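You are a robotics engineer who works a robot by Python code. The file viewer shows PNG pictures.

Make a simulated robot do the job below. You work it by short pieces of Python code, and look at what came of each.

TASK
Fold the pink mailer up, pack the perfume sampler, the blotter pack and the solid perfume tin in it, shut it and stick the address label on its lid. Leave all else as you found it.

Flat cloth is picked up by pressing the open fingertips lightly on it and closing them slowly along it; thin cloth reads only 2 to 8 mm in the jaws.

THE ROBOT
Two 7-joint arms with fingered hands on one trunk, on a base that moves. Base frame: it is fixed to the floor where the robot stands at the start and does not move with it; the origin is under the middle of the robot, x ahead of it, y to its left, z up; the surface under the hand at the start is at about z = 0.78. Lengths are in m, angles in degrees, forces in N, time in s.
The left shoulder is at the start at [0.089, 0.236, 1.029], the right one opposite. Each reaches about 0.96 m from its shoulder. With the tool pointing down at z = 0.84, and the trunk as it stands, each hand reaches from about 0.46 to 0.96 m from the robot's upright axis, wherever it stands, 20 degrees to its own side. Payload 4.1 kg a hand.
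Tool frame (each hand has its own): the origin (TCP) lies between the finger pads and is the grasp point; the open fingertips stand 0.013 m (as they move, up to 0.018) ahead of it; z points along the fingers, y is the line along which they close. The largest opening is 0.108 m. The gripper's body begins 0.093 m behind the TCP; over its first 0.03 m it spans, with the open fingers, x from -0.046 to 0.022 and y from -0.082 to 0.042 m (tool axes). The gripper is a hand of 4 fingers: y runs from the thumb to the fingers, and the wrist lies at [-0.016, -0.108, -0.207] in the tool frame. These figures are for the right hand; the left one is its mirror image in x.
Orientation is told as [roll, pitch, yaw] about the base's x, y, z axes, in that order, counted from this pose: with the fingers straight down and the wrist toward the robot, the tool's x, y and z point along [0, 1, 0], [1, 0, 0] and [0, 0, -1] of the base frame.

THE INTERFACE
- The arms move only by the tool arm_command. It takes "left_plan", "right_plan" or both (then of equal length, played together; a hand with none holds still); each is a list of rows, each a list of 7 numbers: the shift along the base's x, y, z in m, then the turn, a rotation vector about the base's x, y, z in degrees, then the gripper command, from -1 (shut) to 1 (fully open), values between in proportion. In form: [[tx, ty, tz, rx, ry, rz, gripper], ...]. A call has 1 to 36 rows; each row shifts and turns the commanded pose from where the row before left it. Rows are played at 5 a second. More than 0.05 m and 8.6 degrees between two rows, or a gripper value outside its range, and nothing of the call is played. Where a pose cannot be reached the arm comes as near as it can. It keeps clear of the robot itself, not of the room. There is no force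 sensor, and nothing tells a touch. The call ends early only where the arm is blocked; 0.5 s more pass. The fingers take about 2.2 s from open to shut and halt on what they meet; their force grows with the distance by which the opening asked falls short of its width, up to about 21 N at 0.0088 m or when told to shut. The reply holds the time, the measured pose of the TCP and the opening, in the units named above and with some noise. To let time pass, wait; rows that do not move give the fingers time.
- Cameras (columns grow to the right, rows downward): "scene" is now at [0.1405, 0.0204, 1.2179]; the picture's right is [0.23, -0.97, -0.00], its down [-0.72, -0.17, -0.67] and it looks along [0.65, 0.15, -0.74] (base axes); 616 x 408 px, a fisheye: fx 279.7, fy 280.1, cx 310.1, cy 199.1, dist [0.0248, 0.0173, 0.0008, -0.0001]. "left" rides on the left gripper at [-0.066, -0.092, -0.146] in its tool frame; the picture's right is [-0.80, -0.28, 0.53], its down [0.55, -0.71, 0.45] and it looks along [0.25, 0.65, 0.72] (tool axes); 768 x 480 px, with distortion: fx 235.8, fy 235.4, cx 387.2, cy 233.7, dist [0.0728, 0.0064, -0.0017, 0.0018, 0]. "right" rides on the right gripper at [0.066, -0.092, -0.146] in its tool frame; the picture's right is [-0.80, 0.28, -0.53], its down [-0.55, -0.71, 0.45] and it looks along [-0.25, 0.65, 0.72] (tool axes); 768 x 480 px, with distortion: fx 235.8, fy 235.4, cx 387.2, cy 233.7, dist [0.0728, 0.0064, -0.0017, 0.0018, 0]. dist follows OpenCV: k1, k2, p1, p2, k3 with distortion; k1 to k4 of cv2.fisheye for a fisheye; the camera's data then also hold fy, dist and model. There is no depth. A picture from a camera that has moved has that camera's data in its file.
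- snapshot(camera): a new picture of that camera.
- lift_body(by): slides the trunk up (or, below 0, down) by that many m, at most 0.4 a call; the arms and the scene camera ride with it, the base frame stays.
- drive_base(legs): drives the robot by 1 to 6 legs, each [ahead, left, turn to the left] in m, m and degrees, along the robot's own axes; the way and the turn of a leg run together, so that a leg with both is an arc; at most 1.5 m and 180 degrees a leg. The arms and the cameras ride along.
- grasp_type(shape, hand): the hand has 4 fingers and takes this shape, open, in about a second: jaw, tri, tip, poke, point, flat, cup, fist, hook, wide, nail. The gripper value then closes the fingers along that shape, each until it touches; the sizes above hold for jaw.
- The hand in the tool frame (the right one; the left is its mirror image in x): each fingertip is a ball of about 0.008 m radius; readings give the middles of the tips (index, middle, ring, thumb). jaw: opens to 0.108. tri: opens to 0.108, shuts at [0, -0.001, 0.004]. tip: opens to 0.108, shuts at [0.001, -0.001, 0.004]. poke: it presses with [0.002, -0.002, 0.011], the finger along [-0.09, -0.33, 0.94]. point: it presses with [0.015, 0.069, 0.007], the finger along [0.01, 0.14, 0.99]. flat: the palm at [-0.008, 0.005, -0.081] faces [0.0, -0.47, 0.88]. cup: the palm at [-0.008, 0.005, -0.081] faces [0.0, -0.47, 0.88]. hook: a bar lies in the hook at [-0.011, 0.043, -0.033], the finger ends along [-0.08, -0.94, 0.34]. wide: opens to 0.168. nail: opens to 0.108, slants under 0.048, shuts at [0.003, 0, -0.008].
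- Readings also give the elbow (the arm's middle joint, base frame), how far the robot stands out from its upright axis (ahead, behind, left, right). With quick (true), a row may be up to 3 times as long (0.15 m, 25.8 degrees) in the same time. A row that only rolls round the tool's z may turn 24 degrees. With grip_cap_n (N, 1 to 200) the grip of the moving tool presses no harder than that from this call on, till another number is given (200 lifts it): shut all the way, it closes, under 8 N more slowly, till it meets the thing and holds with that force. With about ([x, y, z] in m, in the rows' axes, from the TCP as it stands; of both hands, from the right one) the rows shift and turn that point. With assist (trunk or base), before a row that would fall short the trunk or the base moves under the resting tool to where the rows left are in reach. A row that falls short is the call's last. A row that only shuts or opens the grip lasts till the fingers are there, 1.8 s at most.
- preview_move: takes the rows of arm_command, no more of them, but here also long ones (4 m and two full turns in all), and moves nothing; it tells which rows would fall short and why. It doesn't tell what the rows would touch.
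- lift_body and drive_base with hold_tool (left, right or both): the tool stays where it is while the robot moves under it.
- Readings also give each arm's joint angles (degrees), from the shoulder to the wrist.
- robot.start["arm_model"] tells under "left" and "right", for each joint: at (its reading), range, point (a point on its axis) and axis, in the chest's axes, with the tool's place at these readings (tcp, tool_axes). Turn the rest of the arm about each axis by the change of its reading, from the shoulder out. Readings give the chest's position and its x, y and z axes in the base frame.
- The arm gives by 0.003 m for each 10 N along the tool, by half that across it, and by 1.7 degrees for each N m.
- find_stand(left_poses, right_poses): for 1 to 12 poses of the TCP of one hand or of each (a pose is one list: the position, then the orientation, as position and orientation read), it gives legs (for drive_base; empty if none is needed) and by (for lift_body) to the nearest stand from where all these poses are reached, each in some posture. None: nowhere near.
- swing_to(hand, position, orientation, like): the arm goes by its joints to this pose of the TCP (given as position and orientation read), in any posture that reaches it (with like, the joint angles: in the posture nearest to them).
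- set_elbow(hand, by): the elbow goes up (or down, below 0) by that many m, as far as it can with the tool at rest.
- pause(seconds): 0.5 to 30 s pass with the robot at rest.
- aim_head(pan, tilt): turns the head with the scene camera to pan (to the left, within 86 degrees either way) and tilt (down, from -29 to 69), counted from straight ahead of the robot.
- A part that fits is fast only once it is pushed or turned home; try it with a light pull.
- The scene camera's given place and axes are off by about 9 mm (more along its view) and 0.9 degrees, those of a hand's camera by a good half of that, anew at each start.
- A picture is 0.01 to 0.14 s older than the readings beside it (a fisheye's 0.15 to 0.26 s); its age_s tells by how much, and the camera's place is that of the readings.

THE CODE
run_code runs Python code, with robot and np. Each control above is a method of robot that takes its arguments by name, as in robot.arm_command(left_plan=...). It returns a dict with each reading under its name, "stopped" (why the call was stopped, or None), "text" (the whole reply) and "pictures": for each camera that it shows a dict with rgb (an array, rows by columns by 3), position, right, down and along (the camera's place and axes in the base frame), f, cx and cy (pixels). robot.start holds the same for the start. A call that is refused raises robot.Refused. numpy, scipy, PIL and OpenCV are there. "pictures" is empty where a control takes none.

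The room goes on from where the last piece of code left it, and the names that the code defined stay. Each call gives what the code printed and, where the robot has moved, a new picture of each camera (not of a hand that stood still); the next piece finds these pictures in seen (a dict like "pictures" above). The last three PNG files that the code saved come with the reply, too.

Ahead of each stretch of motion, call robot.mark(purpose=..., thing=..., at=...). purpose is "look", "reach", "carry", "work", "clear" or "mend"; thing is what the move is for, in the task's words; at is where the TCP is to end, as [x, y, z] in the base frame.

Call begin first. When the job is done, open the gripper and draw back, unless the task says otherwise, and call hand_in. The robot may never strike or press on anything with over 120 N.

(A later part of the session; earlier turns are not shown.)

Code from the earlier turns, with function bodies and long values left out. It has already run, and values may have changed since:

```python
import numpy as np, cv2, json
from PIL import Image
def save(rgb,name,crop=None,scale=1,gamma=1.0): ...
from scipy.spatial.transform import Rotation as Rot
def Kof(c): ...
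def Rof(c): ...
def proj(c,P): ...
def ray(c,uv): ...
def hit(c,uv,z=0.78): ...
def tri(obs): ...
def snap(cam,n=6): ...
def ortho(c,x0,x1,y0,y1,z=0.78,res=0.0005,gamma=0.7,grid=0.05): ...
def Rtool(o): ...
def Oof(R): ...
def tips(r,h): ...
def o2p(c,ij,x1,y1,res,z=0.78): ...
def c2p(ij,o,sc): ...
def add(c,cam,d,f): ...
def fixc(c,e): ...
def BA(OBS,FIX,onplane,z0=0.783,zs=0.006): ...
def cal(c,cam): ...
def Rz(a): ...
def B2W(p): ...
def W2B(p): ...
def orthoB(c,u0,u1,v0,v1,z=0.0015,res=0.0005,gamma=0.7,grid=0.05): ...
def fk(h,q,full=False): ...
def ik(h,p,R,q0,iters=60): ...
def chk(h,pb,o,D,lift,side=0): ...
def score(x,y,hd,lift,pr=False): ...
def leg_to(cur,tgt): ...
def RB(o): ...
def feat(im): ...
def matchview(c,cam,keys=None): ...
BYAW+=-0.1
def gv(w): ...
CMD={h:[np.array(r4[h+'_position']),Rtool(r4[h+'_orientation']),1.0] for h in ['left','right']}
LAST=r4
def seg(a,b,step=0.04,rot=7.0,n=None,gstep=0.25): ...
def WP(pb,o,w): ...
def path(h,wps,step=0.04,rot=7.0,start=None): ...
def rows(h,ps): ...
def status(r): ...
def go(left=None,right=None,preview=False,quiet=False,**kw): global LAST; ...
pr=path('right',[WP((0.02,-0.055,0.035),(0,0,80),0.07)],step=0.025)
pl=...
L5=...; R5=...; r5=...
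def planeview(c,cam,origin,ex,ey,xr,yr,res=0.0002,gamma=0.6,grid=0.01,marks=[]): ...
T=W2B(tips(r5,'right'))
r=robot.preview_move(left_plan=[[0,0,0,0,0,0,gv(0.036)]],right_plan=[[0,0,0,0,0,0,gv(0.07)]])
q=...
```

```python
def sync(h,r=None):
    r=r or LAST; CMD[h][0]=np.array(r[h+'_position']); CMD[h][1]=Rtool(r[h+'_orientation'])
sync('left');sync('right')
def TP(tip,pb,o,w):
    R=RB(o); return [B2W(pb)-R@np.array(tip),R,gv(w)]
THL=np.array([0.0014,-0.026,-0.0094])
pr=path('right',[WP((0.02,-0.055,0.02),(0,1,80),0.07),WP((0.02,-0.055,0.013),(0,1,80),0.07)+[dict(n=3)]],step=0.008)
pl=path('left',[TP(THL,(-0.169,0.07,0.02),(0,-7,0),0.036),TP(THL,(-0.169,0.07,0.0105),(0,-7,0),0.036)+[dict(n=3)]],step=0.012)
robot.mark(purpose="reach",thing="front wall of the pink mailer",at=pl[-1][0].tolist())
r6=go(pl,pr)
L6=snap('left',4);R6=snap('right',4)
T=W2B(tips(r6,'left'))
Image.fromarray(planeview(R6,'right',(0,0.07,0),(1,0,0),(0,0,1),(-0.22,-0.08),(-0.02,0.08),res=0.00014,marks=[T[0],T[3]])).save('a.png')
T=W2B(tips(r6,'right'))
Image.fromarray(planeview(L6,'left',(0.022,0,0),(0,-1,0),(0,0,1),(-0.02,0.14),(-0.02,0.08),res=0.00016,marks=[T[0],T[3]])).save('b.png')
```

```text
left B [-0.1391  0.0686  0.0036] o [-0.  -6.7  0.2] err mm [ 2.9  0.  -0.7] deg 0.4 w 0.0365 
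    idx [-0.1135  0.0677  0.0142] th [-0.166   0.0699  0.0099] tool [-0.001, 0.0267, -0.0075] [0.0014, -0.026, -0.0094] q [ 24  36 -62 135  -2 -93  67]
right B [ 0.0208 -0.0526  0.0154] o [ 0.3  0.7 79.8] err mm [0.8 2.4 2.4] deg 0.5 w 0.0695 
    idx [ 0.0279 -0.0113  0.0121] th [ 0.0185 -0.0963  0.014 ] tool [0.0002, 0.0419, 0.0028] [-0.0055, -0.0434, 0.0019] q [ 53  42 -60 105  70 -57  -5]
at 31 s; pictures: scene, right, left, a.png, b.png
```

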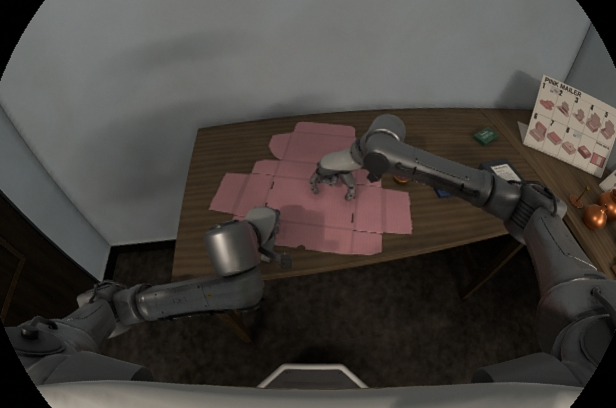

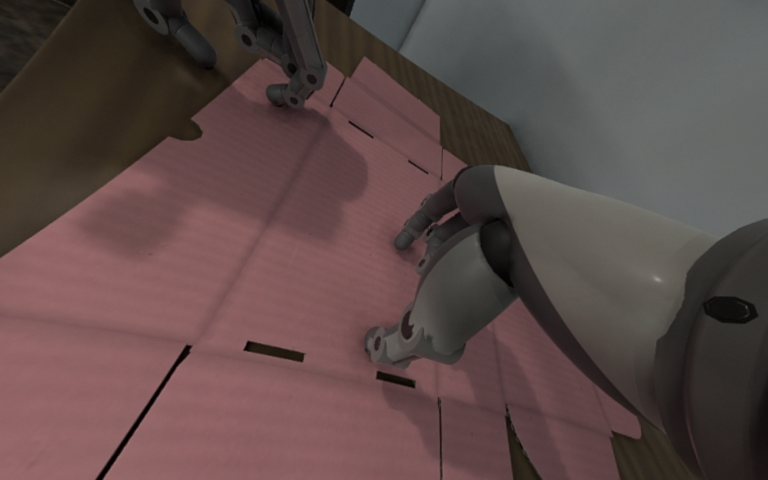

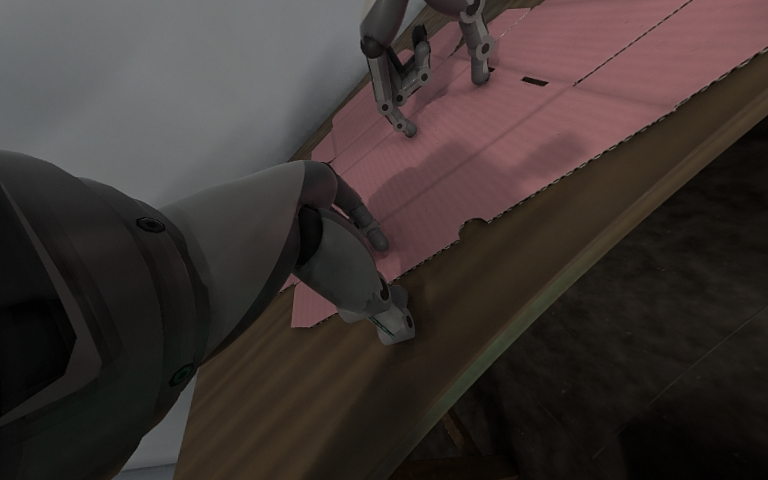

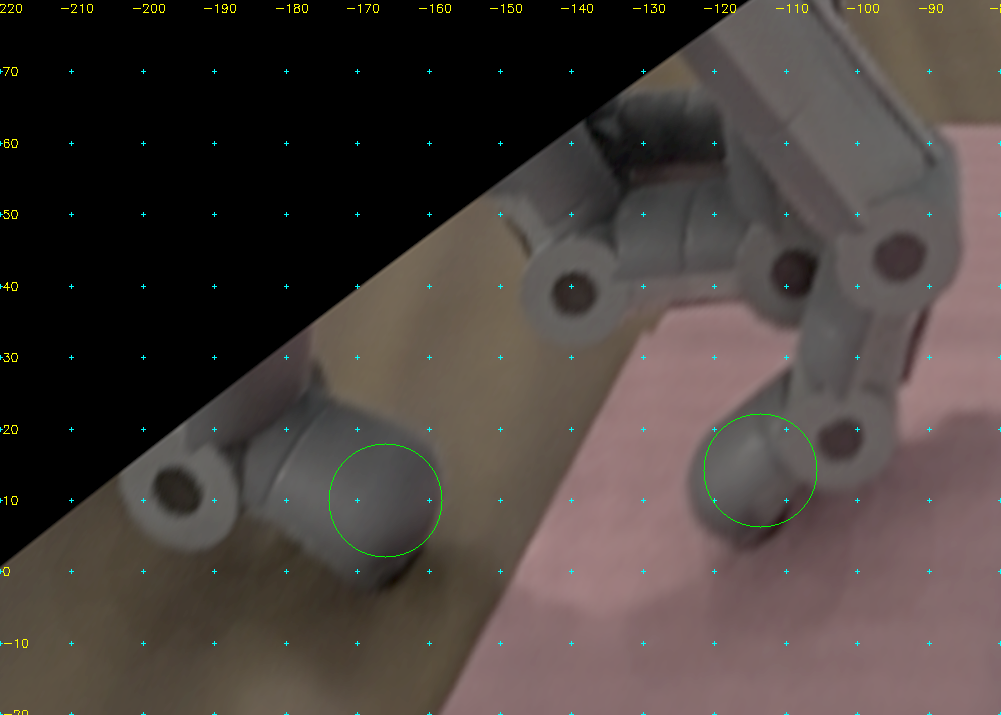

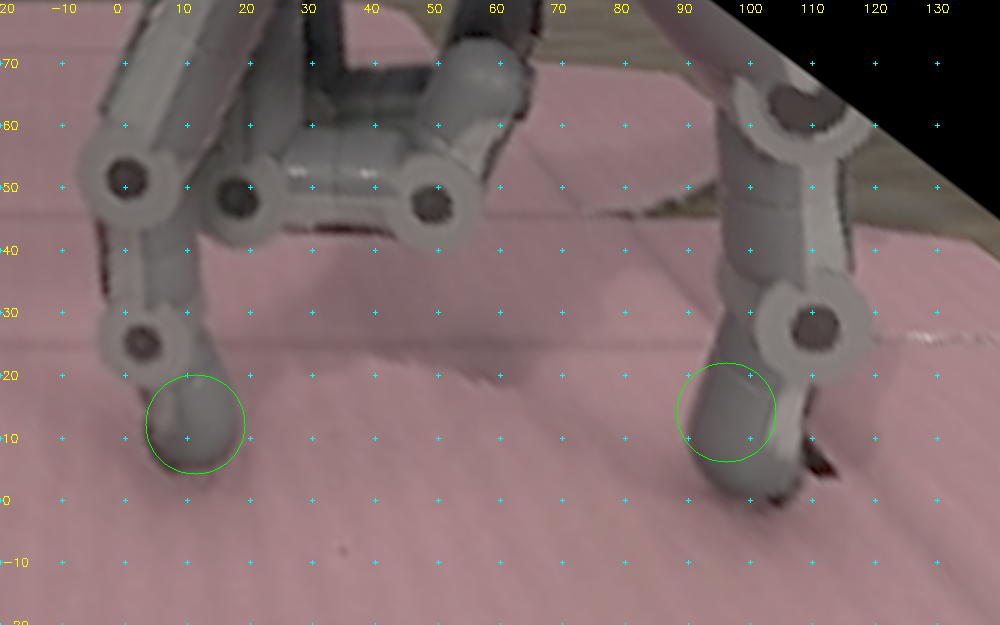

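```python
r=robot.preview_move(left_plan=[[0,0,0,0,0,0,gv(0.036)]],right_plan=[[0,0,0,0,0,0,gv(0.07)]]); print(r['text'])
for h in ['left','right']:
    print(h,'my cmd',CMD[h][0]+np.array(r6[h+'_fingertips'])[[0,3]]@CMD[h][1].T,'\n meas',tips(r6,h)[[0,3]])
save(R6['rgb'],'a.png',(120,0,280,110),8,0.55)
save(L6['rgb'],'b.png',(340,250,460,360),9,0.55)
```

```text
every row is in reach
left fingertips at the last pose, as now bent (base frame): [[0.428, 0.581, 0.795], [0.399, 0.602, 0.834], [0.399, 0.62, 0.842], [0.38, 0.599, 0.79]]
right fingertips at the last pose, as now bent (base frame): [[0.54, 0.461, 0.79], [0.529, 0.417, 0.843], [0.542, 0.406, 0.853], [0.506, 0.384, 0.792]]
left my cmd [[0.428  0.5814 0.795 ]
 [0.3786 0.5997 0.7905]] 
 meas [[0.4309 0.5806 0.7942]
 [0.3814 0.5987 0.7899]]
right my cmd [[0.5399 0.4602 0.7895]
 [0.5053 0.3821 0.7919]] 
 meas [[0.5415 0.4623 0.7921]
 [0.5066 0.3843 0.794 ]]
at 31 s; pictures: scene, a.png, b.png
```

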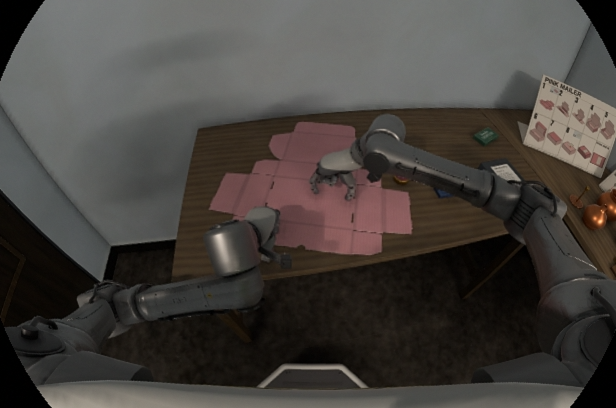

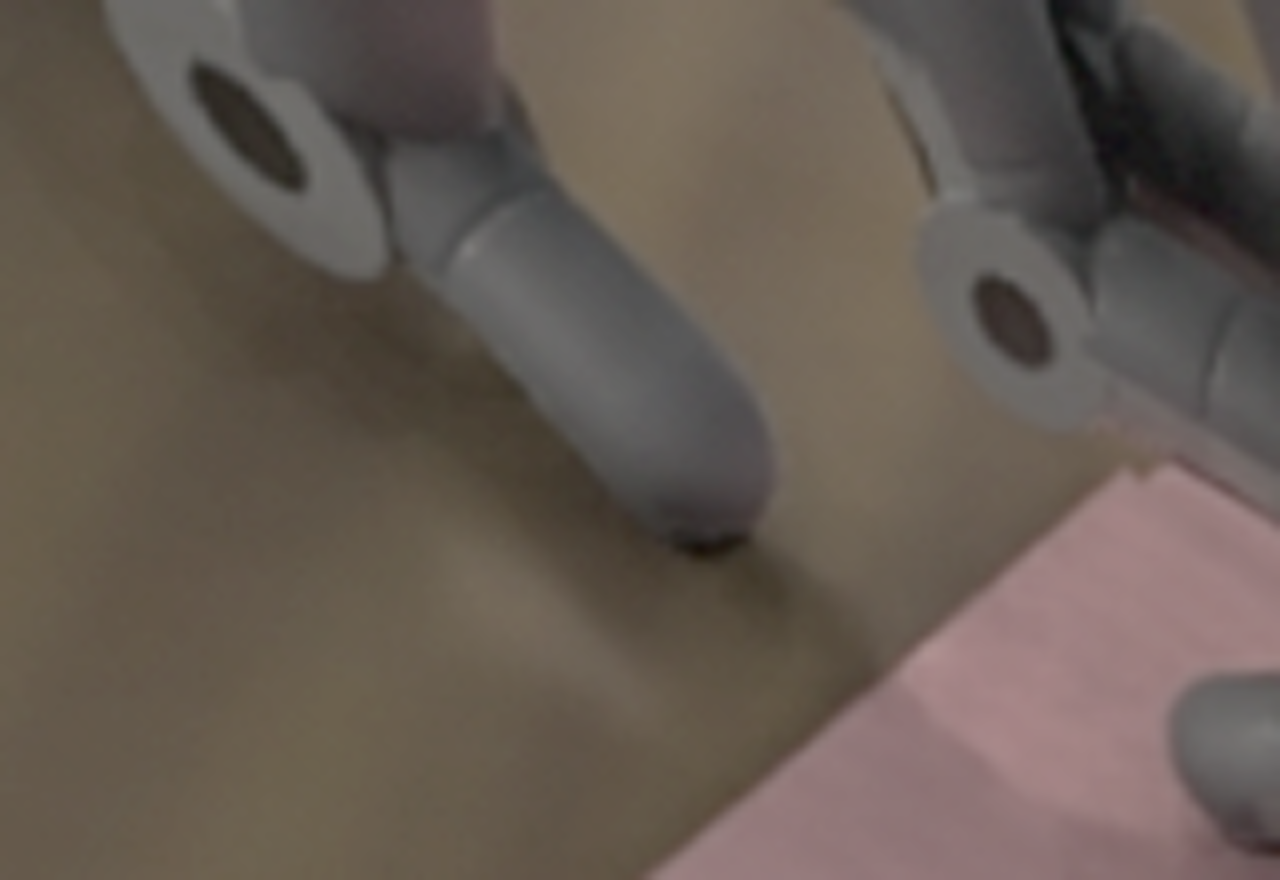

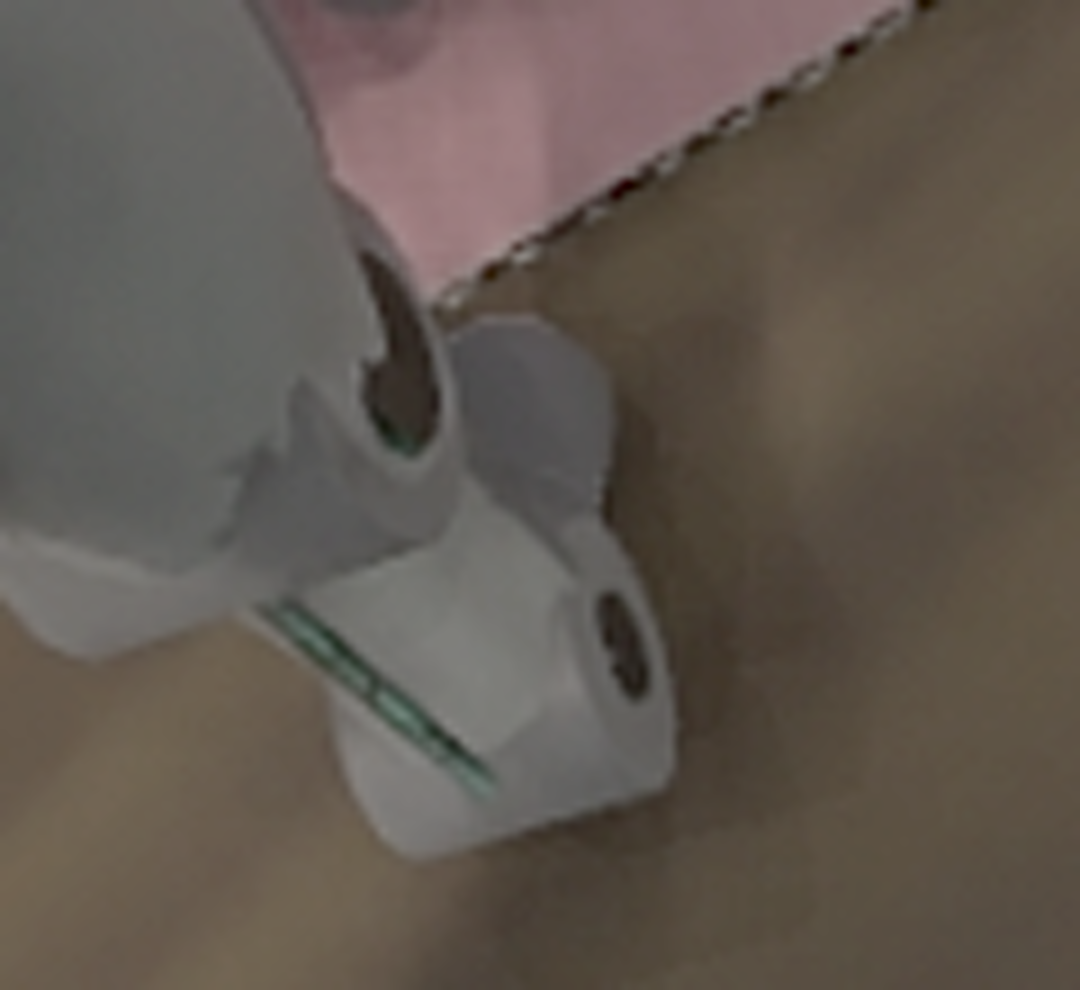

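```python
pl=path('left',[TP(THL,(-0.167,0.07,0.0085),(0,-9,0),0.036)+[dict(n=2)],TP(THL,(-0.151,0.07,0.0085),(0,-9,0),0.036)+[dict(n=6)]])
robot.mark(purpose="work",thing="front wall of the pink mailer",at=pl[-1][0].tolist())
r7=go(pl)
R7=snap('right',4);L7=snap('left',4)
save(R7['rgb'],'a.png',(140,0,320,130),7,0.55)
save(L7['rgb'],'b.png',(340,220,500,360),7,0.55)
```

```text
left B [-0.1254  0.0689  0.0038] o [-0.2 -8.5 -0.1] err mm [-1.6  0.3  0.5] deg 0.5 w 0.0378 
    idx [-0.1002  0.0679  0.0152] th [-0.1531  0.0694  0.0096] tool [-0.001, 0.0267, -0.0075] [0.0004, -0.0265, -0.0098] q [ 25  36 -62 133  -3 -90  67]
right B [ 0.0199 -0.0541  0.015 ] o [ 0.3  0.7 79.8] err mm [-0.1  0.9  2. ] deg 0.5 w 0.0704 
    idx [ 0.0266 -0.0117  0.0111] th [ 0.0176 -0.0978  0.0136] tool [0.0009, 0.043, 0.0034] [-0.0055, -0.0434, 0.0019] q [ 53  42 -60 105  70 -57  -5]
at 33 s; pictures: scene, left, a.png, b.png
```

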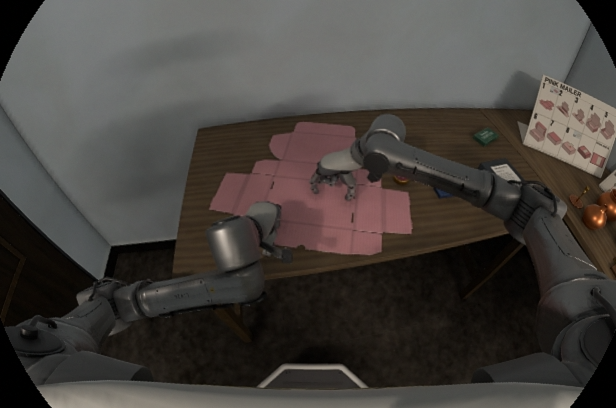

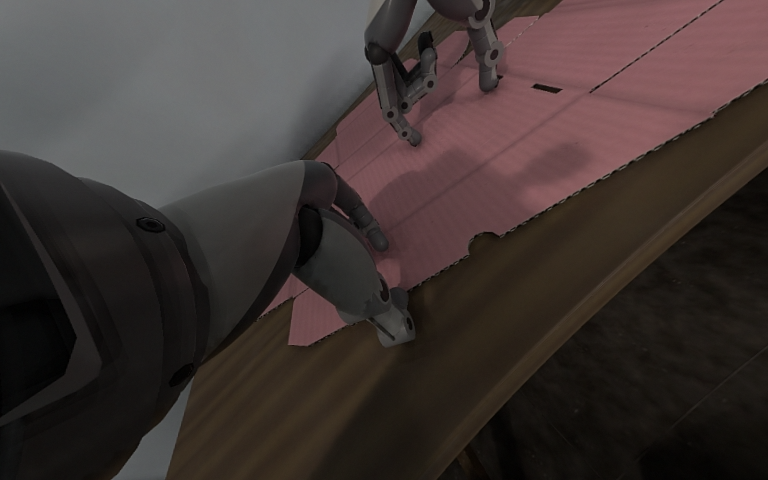

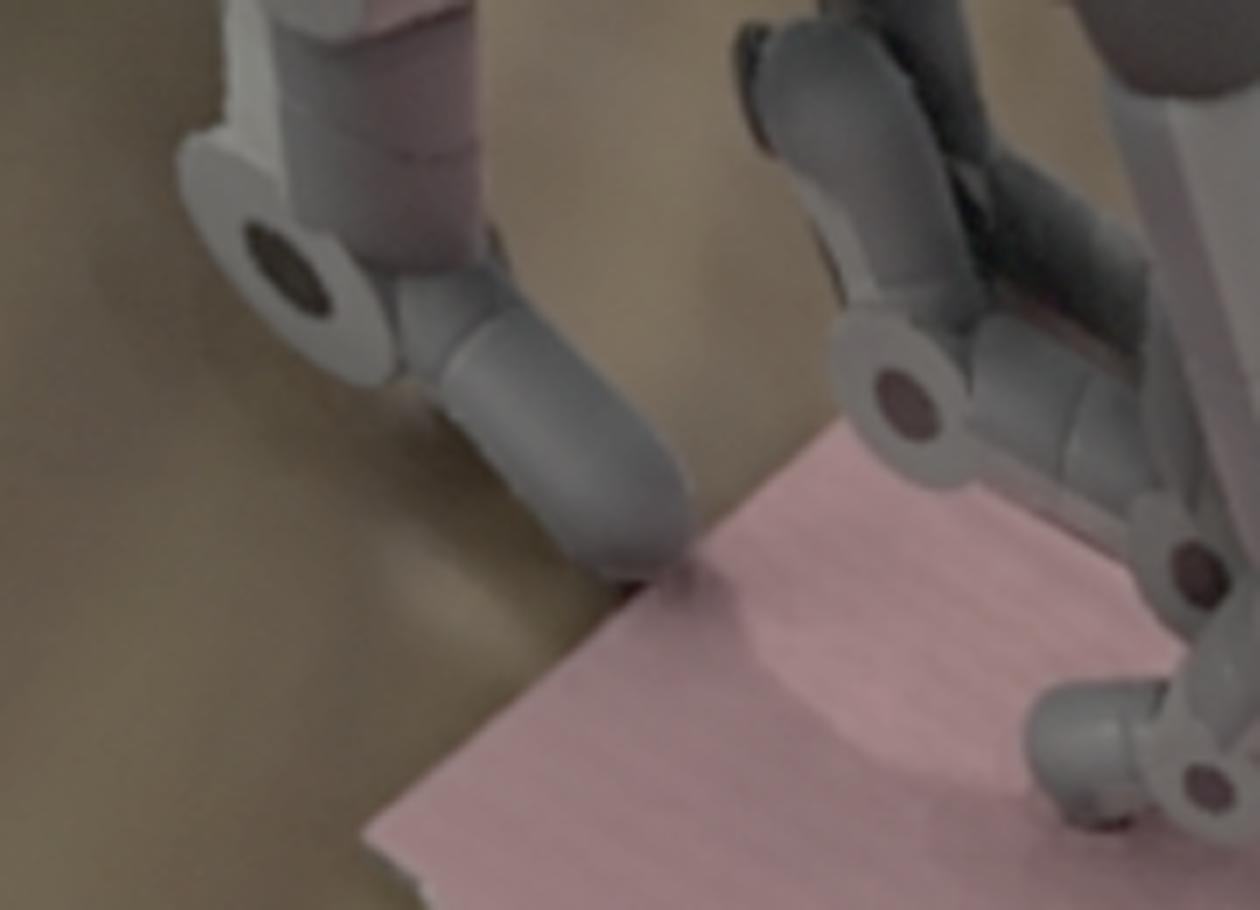

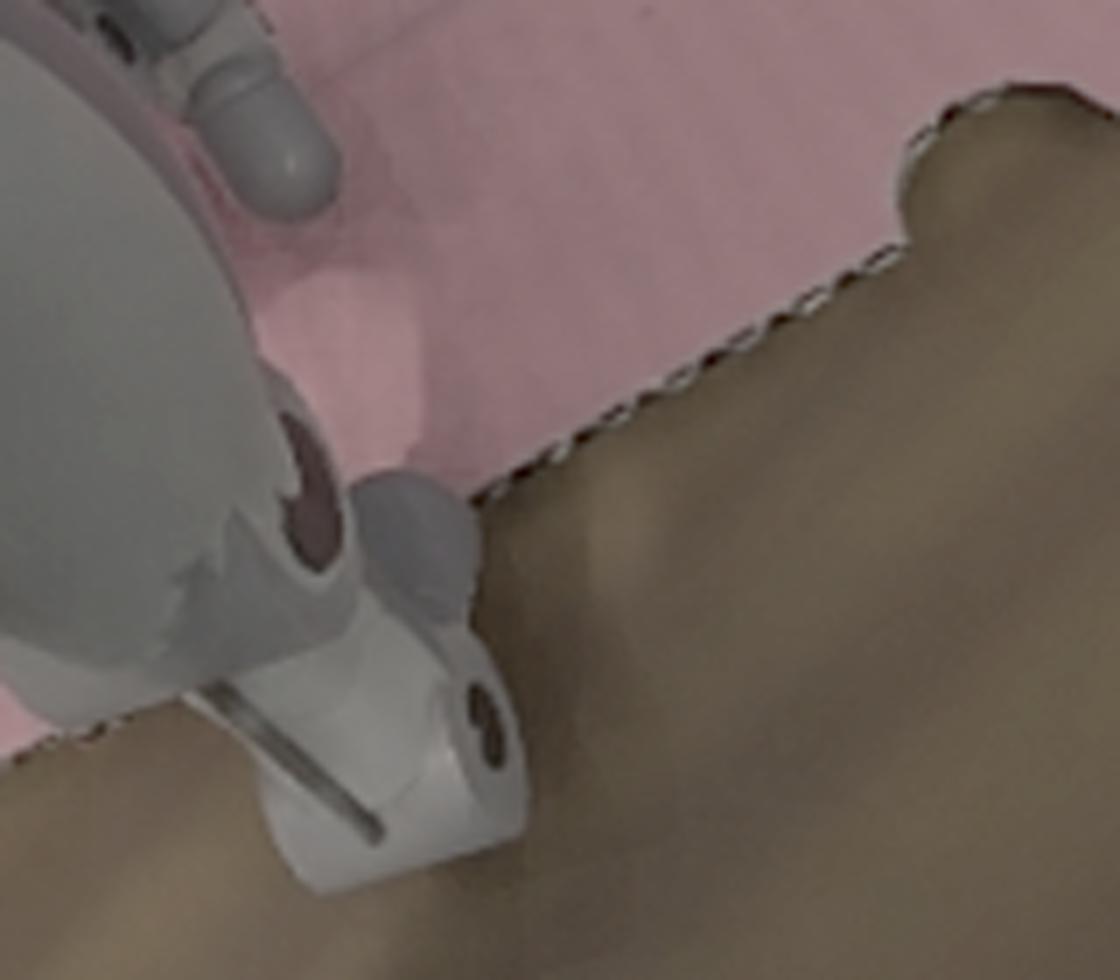

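```python
def rotabout(pose,pb,axis_b,ang,frac=1.0,tip=None):
    """turn pose about a box-frame line; the hand turns by frac of it, the given tool point follows the arc"""
    A=Rz(BYAW)@np.array(axis_b,float); c=B2W(pb); Q=Rot.from_rotvec(A*ang,degrees=True).as_matrix(); Qh=Rot.from_rotvec(A*ang*frac,degrees=True).as_matrix()
    tip=np.zeros(3) if tip is None else np.array(tip)
    t=pose[0]+pose[1]@tip; R=Qh@pose[1]
    return [c+Q@(t-c)-R@tip,R,pose[2]]
p0=TP(THL,(-0.1495,0.07,0.0085),(0,-9,0),0.036)
pl=[p0]+[rotabout(p0,(-0.0765,0,0.002),(0,1,0),a,0.5,THL) for a in [2,5,9,14,20,26,32]]
robot.mark(purpose="work",thing="front wall of the pink mailer",at=pl[-1][0].tolist())
r8=go(pl)
R8=snap('right',4);L8=snap('left',4)
save(R8['rgb'],'a.png',(0,0,400,400),3,0.6)
```

```text
left B [-0.1086  0.0704  0.0334] o [ 0.1  7.4 -0.2] err mm [ 1.7  1.8 -0.3] deg 0.5 w 0.0365 
    idx [-0.0812  0.0693  0.0374] th [-0.1329  0.0713  0.0459] tool [-0.001, 0.0267, -0.0075] [0.0008, -0.0257, -0.0093] q [  34   33  -52  131   24 -103   64]
right B [ 0.0215 -0.0523  0.0155] o [ 0.3  0.5 79.8] err mm [1.5 2.7 2.5] deg 0.6 w 0.0704 
    idx [ 0.0282 -0.0099  0.0117] th [ 0.0193 -0.096   0.014 ] tool [0.0009, 0.043, 0.0034] [-0.0055, -0.0434, 0.0019] q [ 53  42 -60 105  69 -57  -4]
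at 35 s; pictures: scene, left, a.png
```

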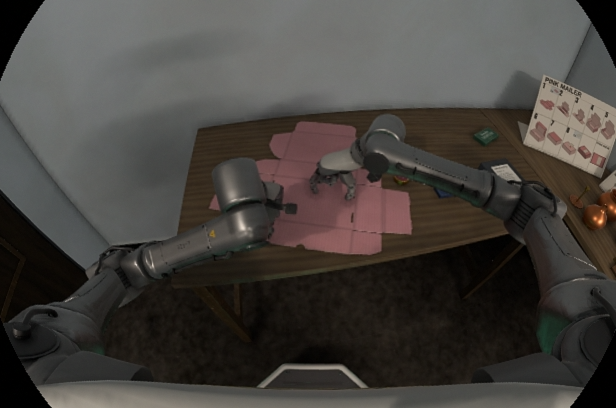

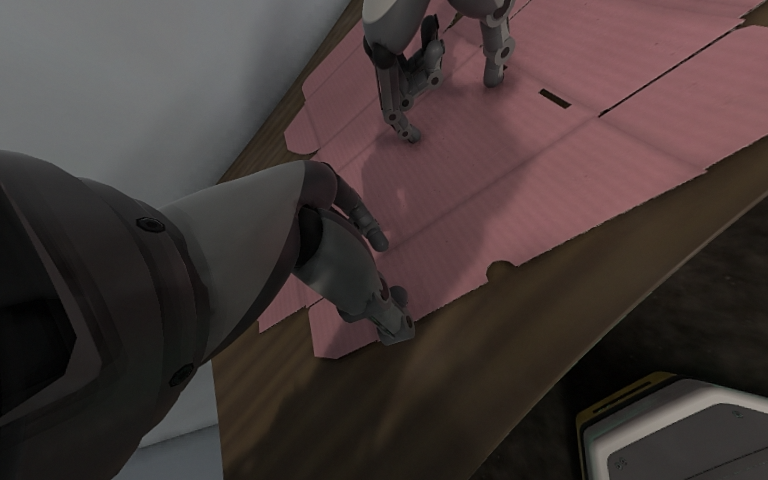

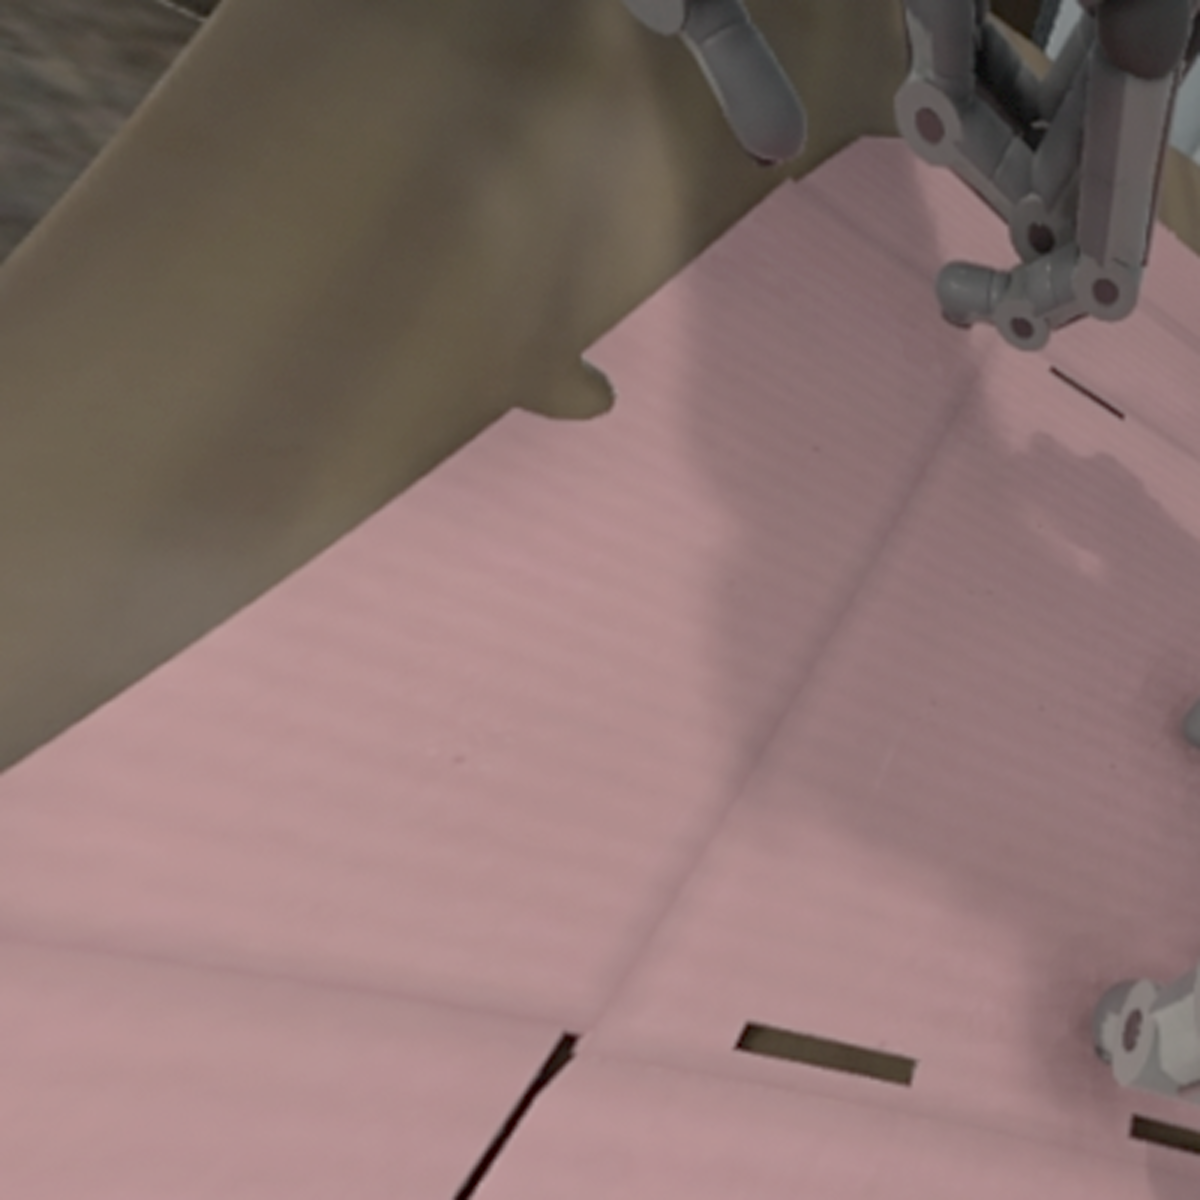

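```python
a=orthoB(cal(R6,'right'),-0.2,0.1,-0.2,0.2,z=0.0028,res=0.0004); b=orthoB(cal(R8,'right'),-0.2,0.1,-0.2,0.2,z=0.0028,res=0.0004); c=orthoB(cal(L8,'left'),-0.2,0.1,-0.2,0.2,z=0.0028,res=0.0004)
Image.fromarray(np.vstack([a,b])).save('a.png'); Image.fromarray(c).save('b.png')
```

```text
at 35 s; pictures: a.png, b.png
```

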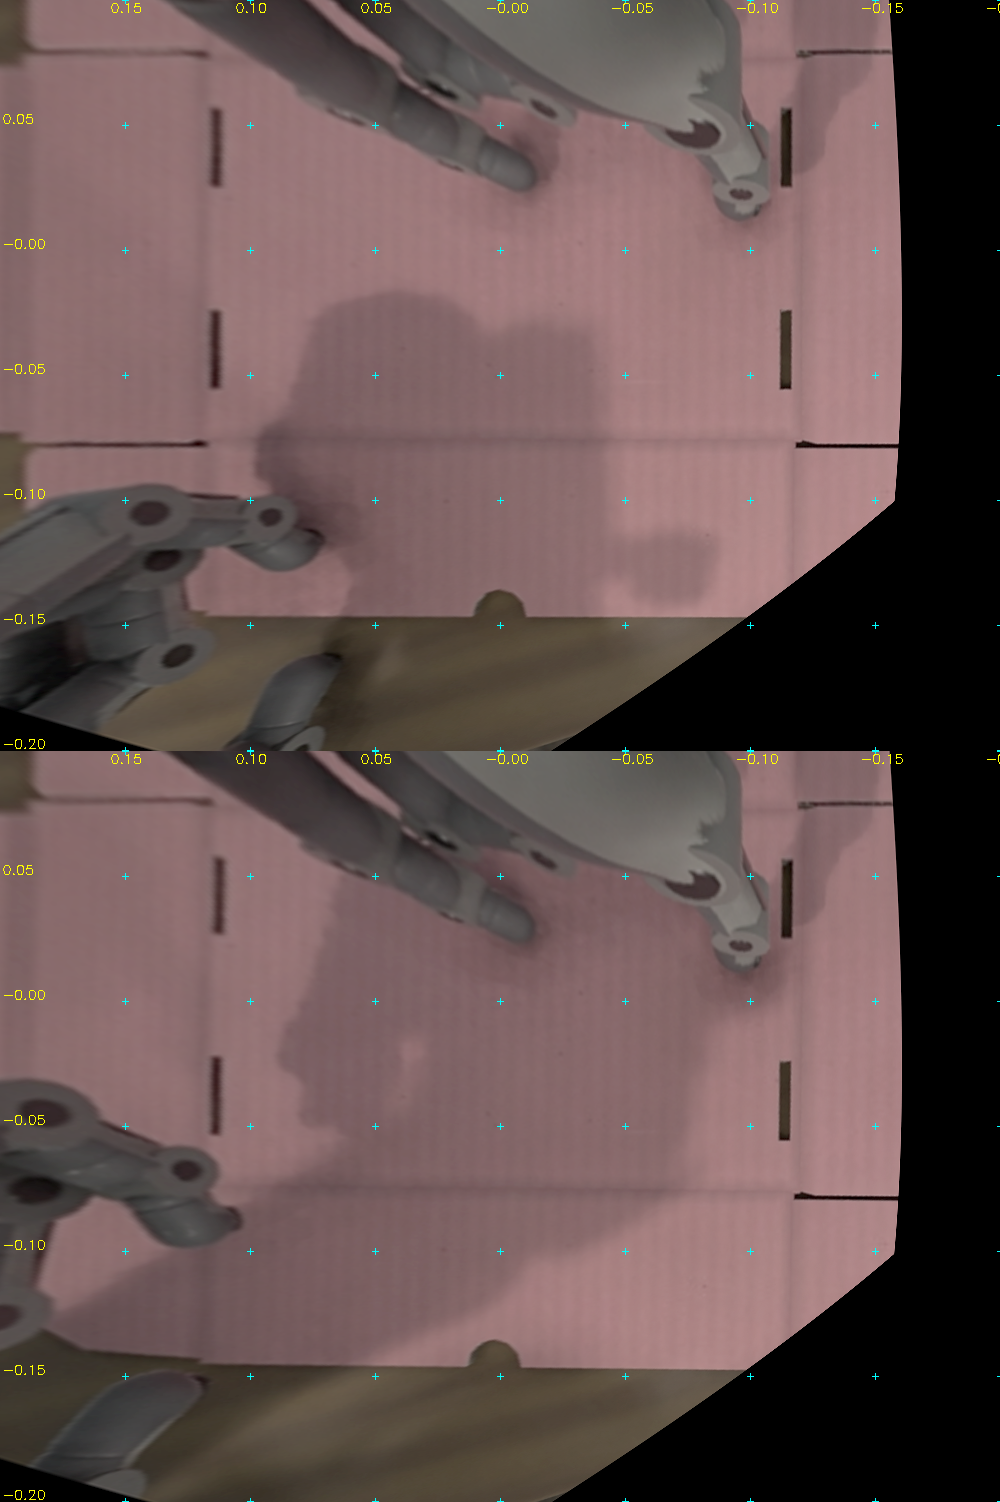

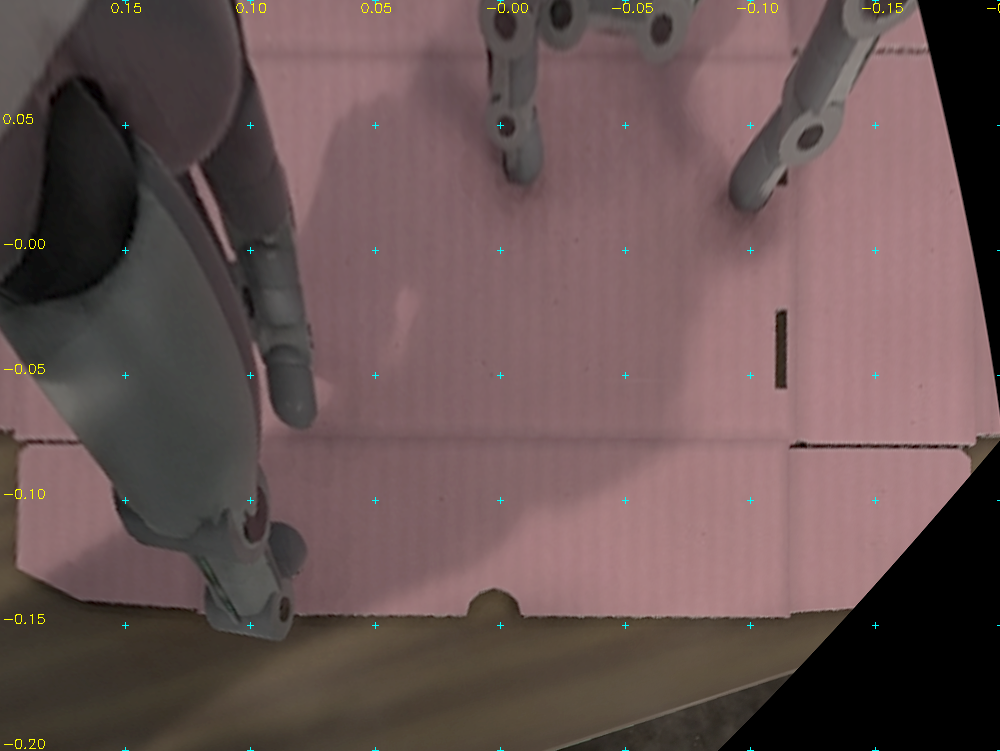

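```python
BYAW+=-0.6; BO=B2W((0.001,0.0005,0))
pr=[rotabout(CMD['right'],W2B(tips(r8,'right')[3]),Rz(80)@[0,1,0],a) for a in (1,2,2.5)]
pl=path('left',[TP(THL,(-0.160,0.05,0.025),(0,-4,0),0.036),TP(THL,(-0.162,0.05,0.0075),(0,-7,0),0.036)+[dict(n=3)],TP(THL,(-0.144,0.05,0.007),(0,-7,0),0.036)+[dict(n=7)]],step=0.015,rot=5)
robot.mark(purpose="mend",thing="front wall of the pink mailer",at=pl[-1][0].tolist())
r9=go(pl,pr)
R9=snap('right',4);L9=snap('left',4)
save(R9['rgb'],'a.png',(120,10,300,150),7,0.55)
Image.fromarray(orthoB(cal(R9,'right'),-0.2,0.1,-0.2,0.2,z=0.0028,res=0.0004)).save('b.png')
```

```text
left B [-0.1198  0.0475  0.0035] o [-0.3 -6.3  0.1] err mm [-2.8 -1.1  2.7] deg 0.8 w 0.0396 
    idx [-0.0941  0.0466  0.0139] th [-0.1507  0.0487  0.0084] tool [-0.001, 0.0267, -0.0075] [0.0012, -0.0301, -0.0083] q [ 28  33 -62 131   0 -92  68]
right B [ 0.0204 -0.0524  0.0173] o [ 0.   2.6 80.7] err mm [0.8 3.  6.1] deg 0.9 w 0.0699 
    idx [ 0.0268 -0.0114  0.0127] th [ 0.0188 -0.0962  0.0174] tool [0.0003, 0.0416, 0.0027] [-0.0055, -0.0434, 0.0019] q [ 55  41 -60 104  70 -58  -4]
at 38 s; pictures: scene, left, a.png, b.png
```

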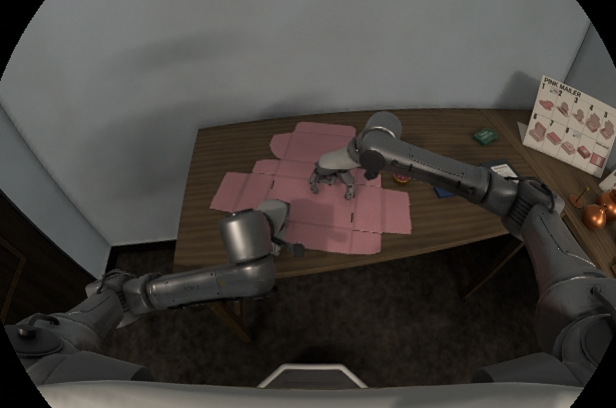

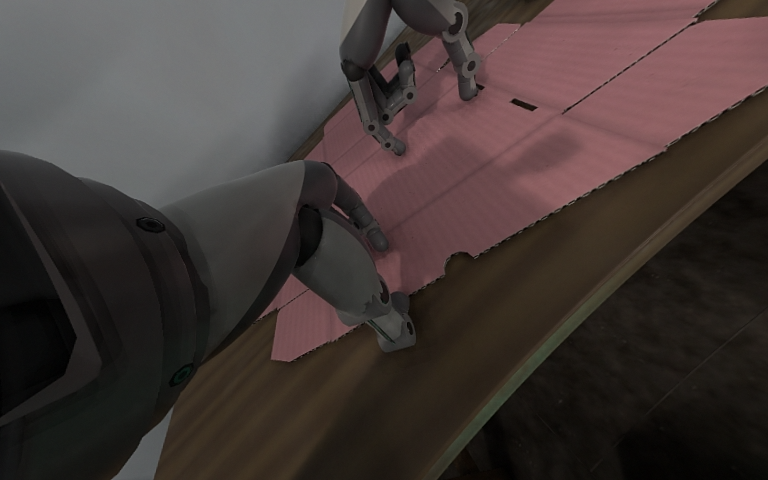

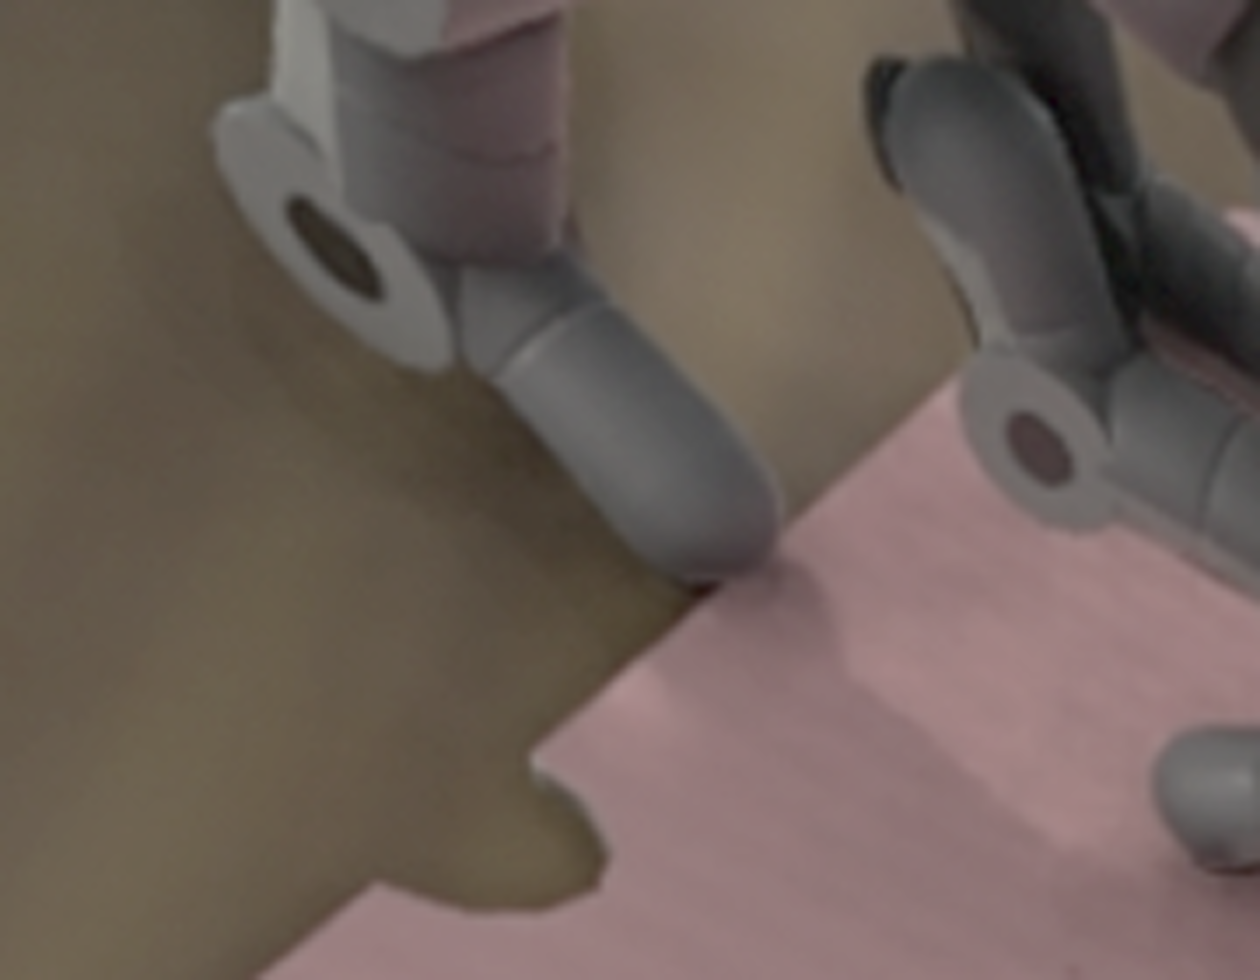

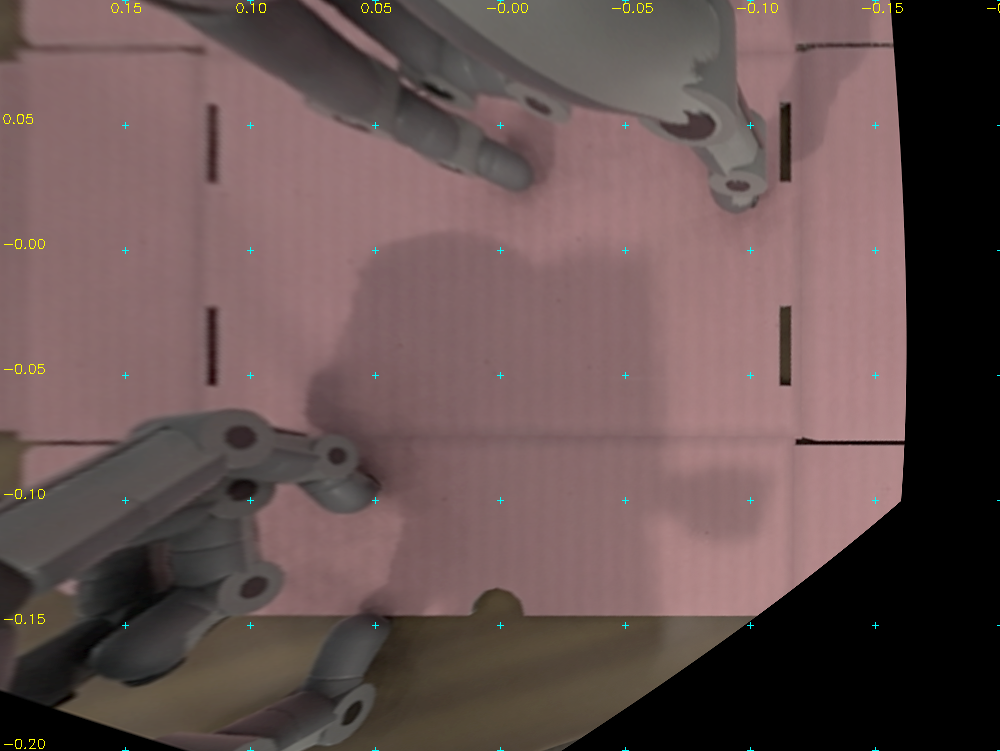

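```python
p0=TP(THL,(-0.1465,0.05,0.0088),(0,-9,0),0.036)
pl=[TP(THL,(-0.145,0.05,0.008),(0,-8,0),0.036),p0]+[rotabout(p0,(-0.0755,0,0.002),(0,1,0),a,-0.3,THL) for a in [2,4,7,11,15,20]]
pr=[rotabout(CMD['right'],W2B(tips(r9,'right')[0]),Rz(80)@[0,1,0],a) for a in (-0.7,-1.4)]
robot.mark(purpose="work",thing="front wall of the pink mailer",at=pl[-1][0].tolist())
r10=go(pl,pr)
R10=snap('right',4);L10=snap('left',4)
save(R10['rgb'],'a.png',(0,0,400,400),3,0.6)
```

```text
left B [-0.1113  0.0477  0.0313] o [ -0.2 -14.7  -0.1] err mm [ 1.1 -0.9  1. ] deg 0.4 w 0.0365 
    idx [-0.0873  0.0467  0.0453] th [-0.1383  0.0482  0.0335] tool [-0.001, 0.0267, -0.0075] [0.0004, -0.0256, -0.009] q [ 27  34 -64 133  -9 -90  69]
right B [ 0.0215 -0.0536  0.0171] o [-0.1  1.4 80.5] err mm [1.9 1.7 7. ] deg 0.7 w 0.07 
    idx [ 0.0282 -0.011   0.013 ] th [ 0.0198 -0.0973  0.0163] tool [0.0004, 0.0432, 0.003] [-0.0055, -0.0434, 0.0019] q [ 54  42 -60 105  69 -58  -4]
at 40 s; pictures: scene, left, a.png
```

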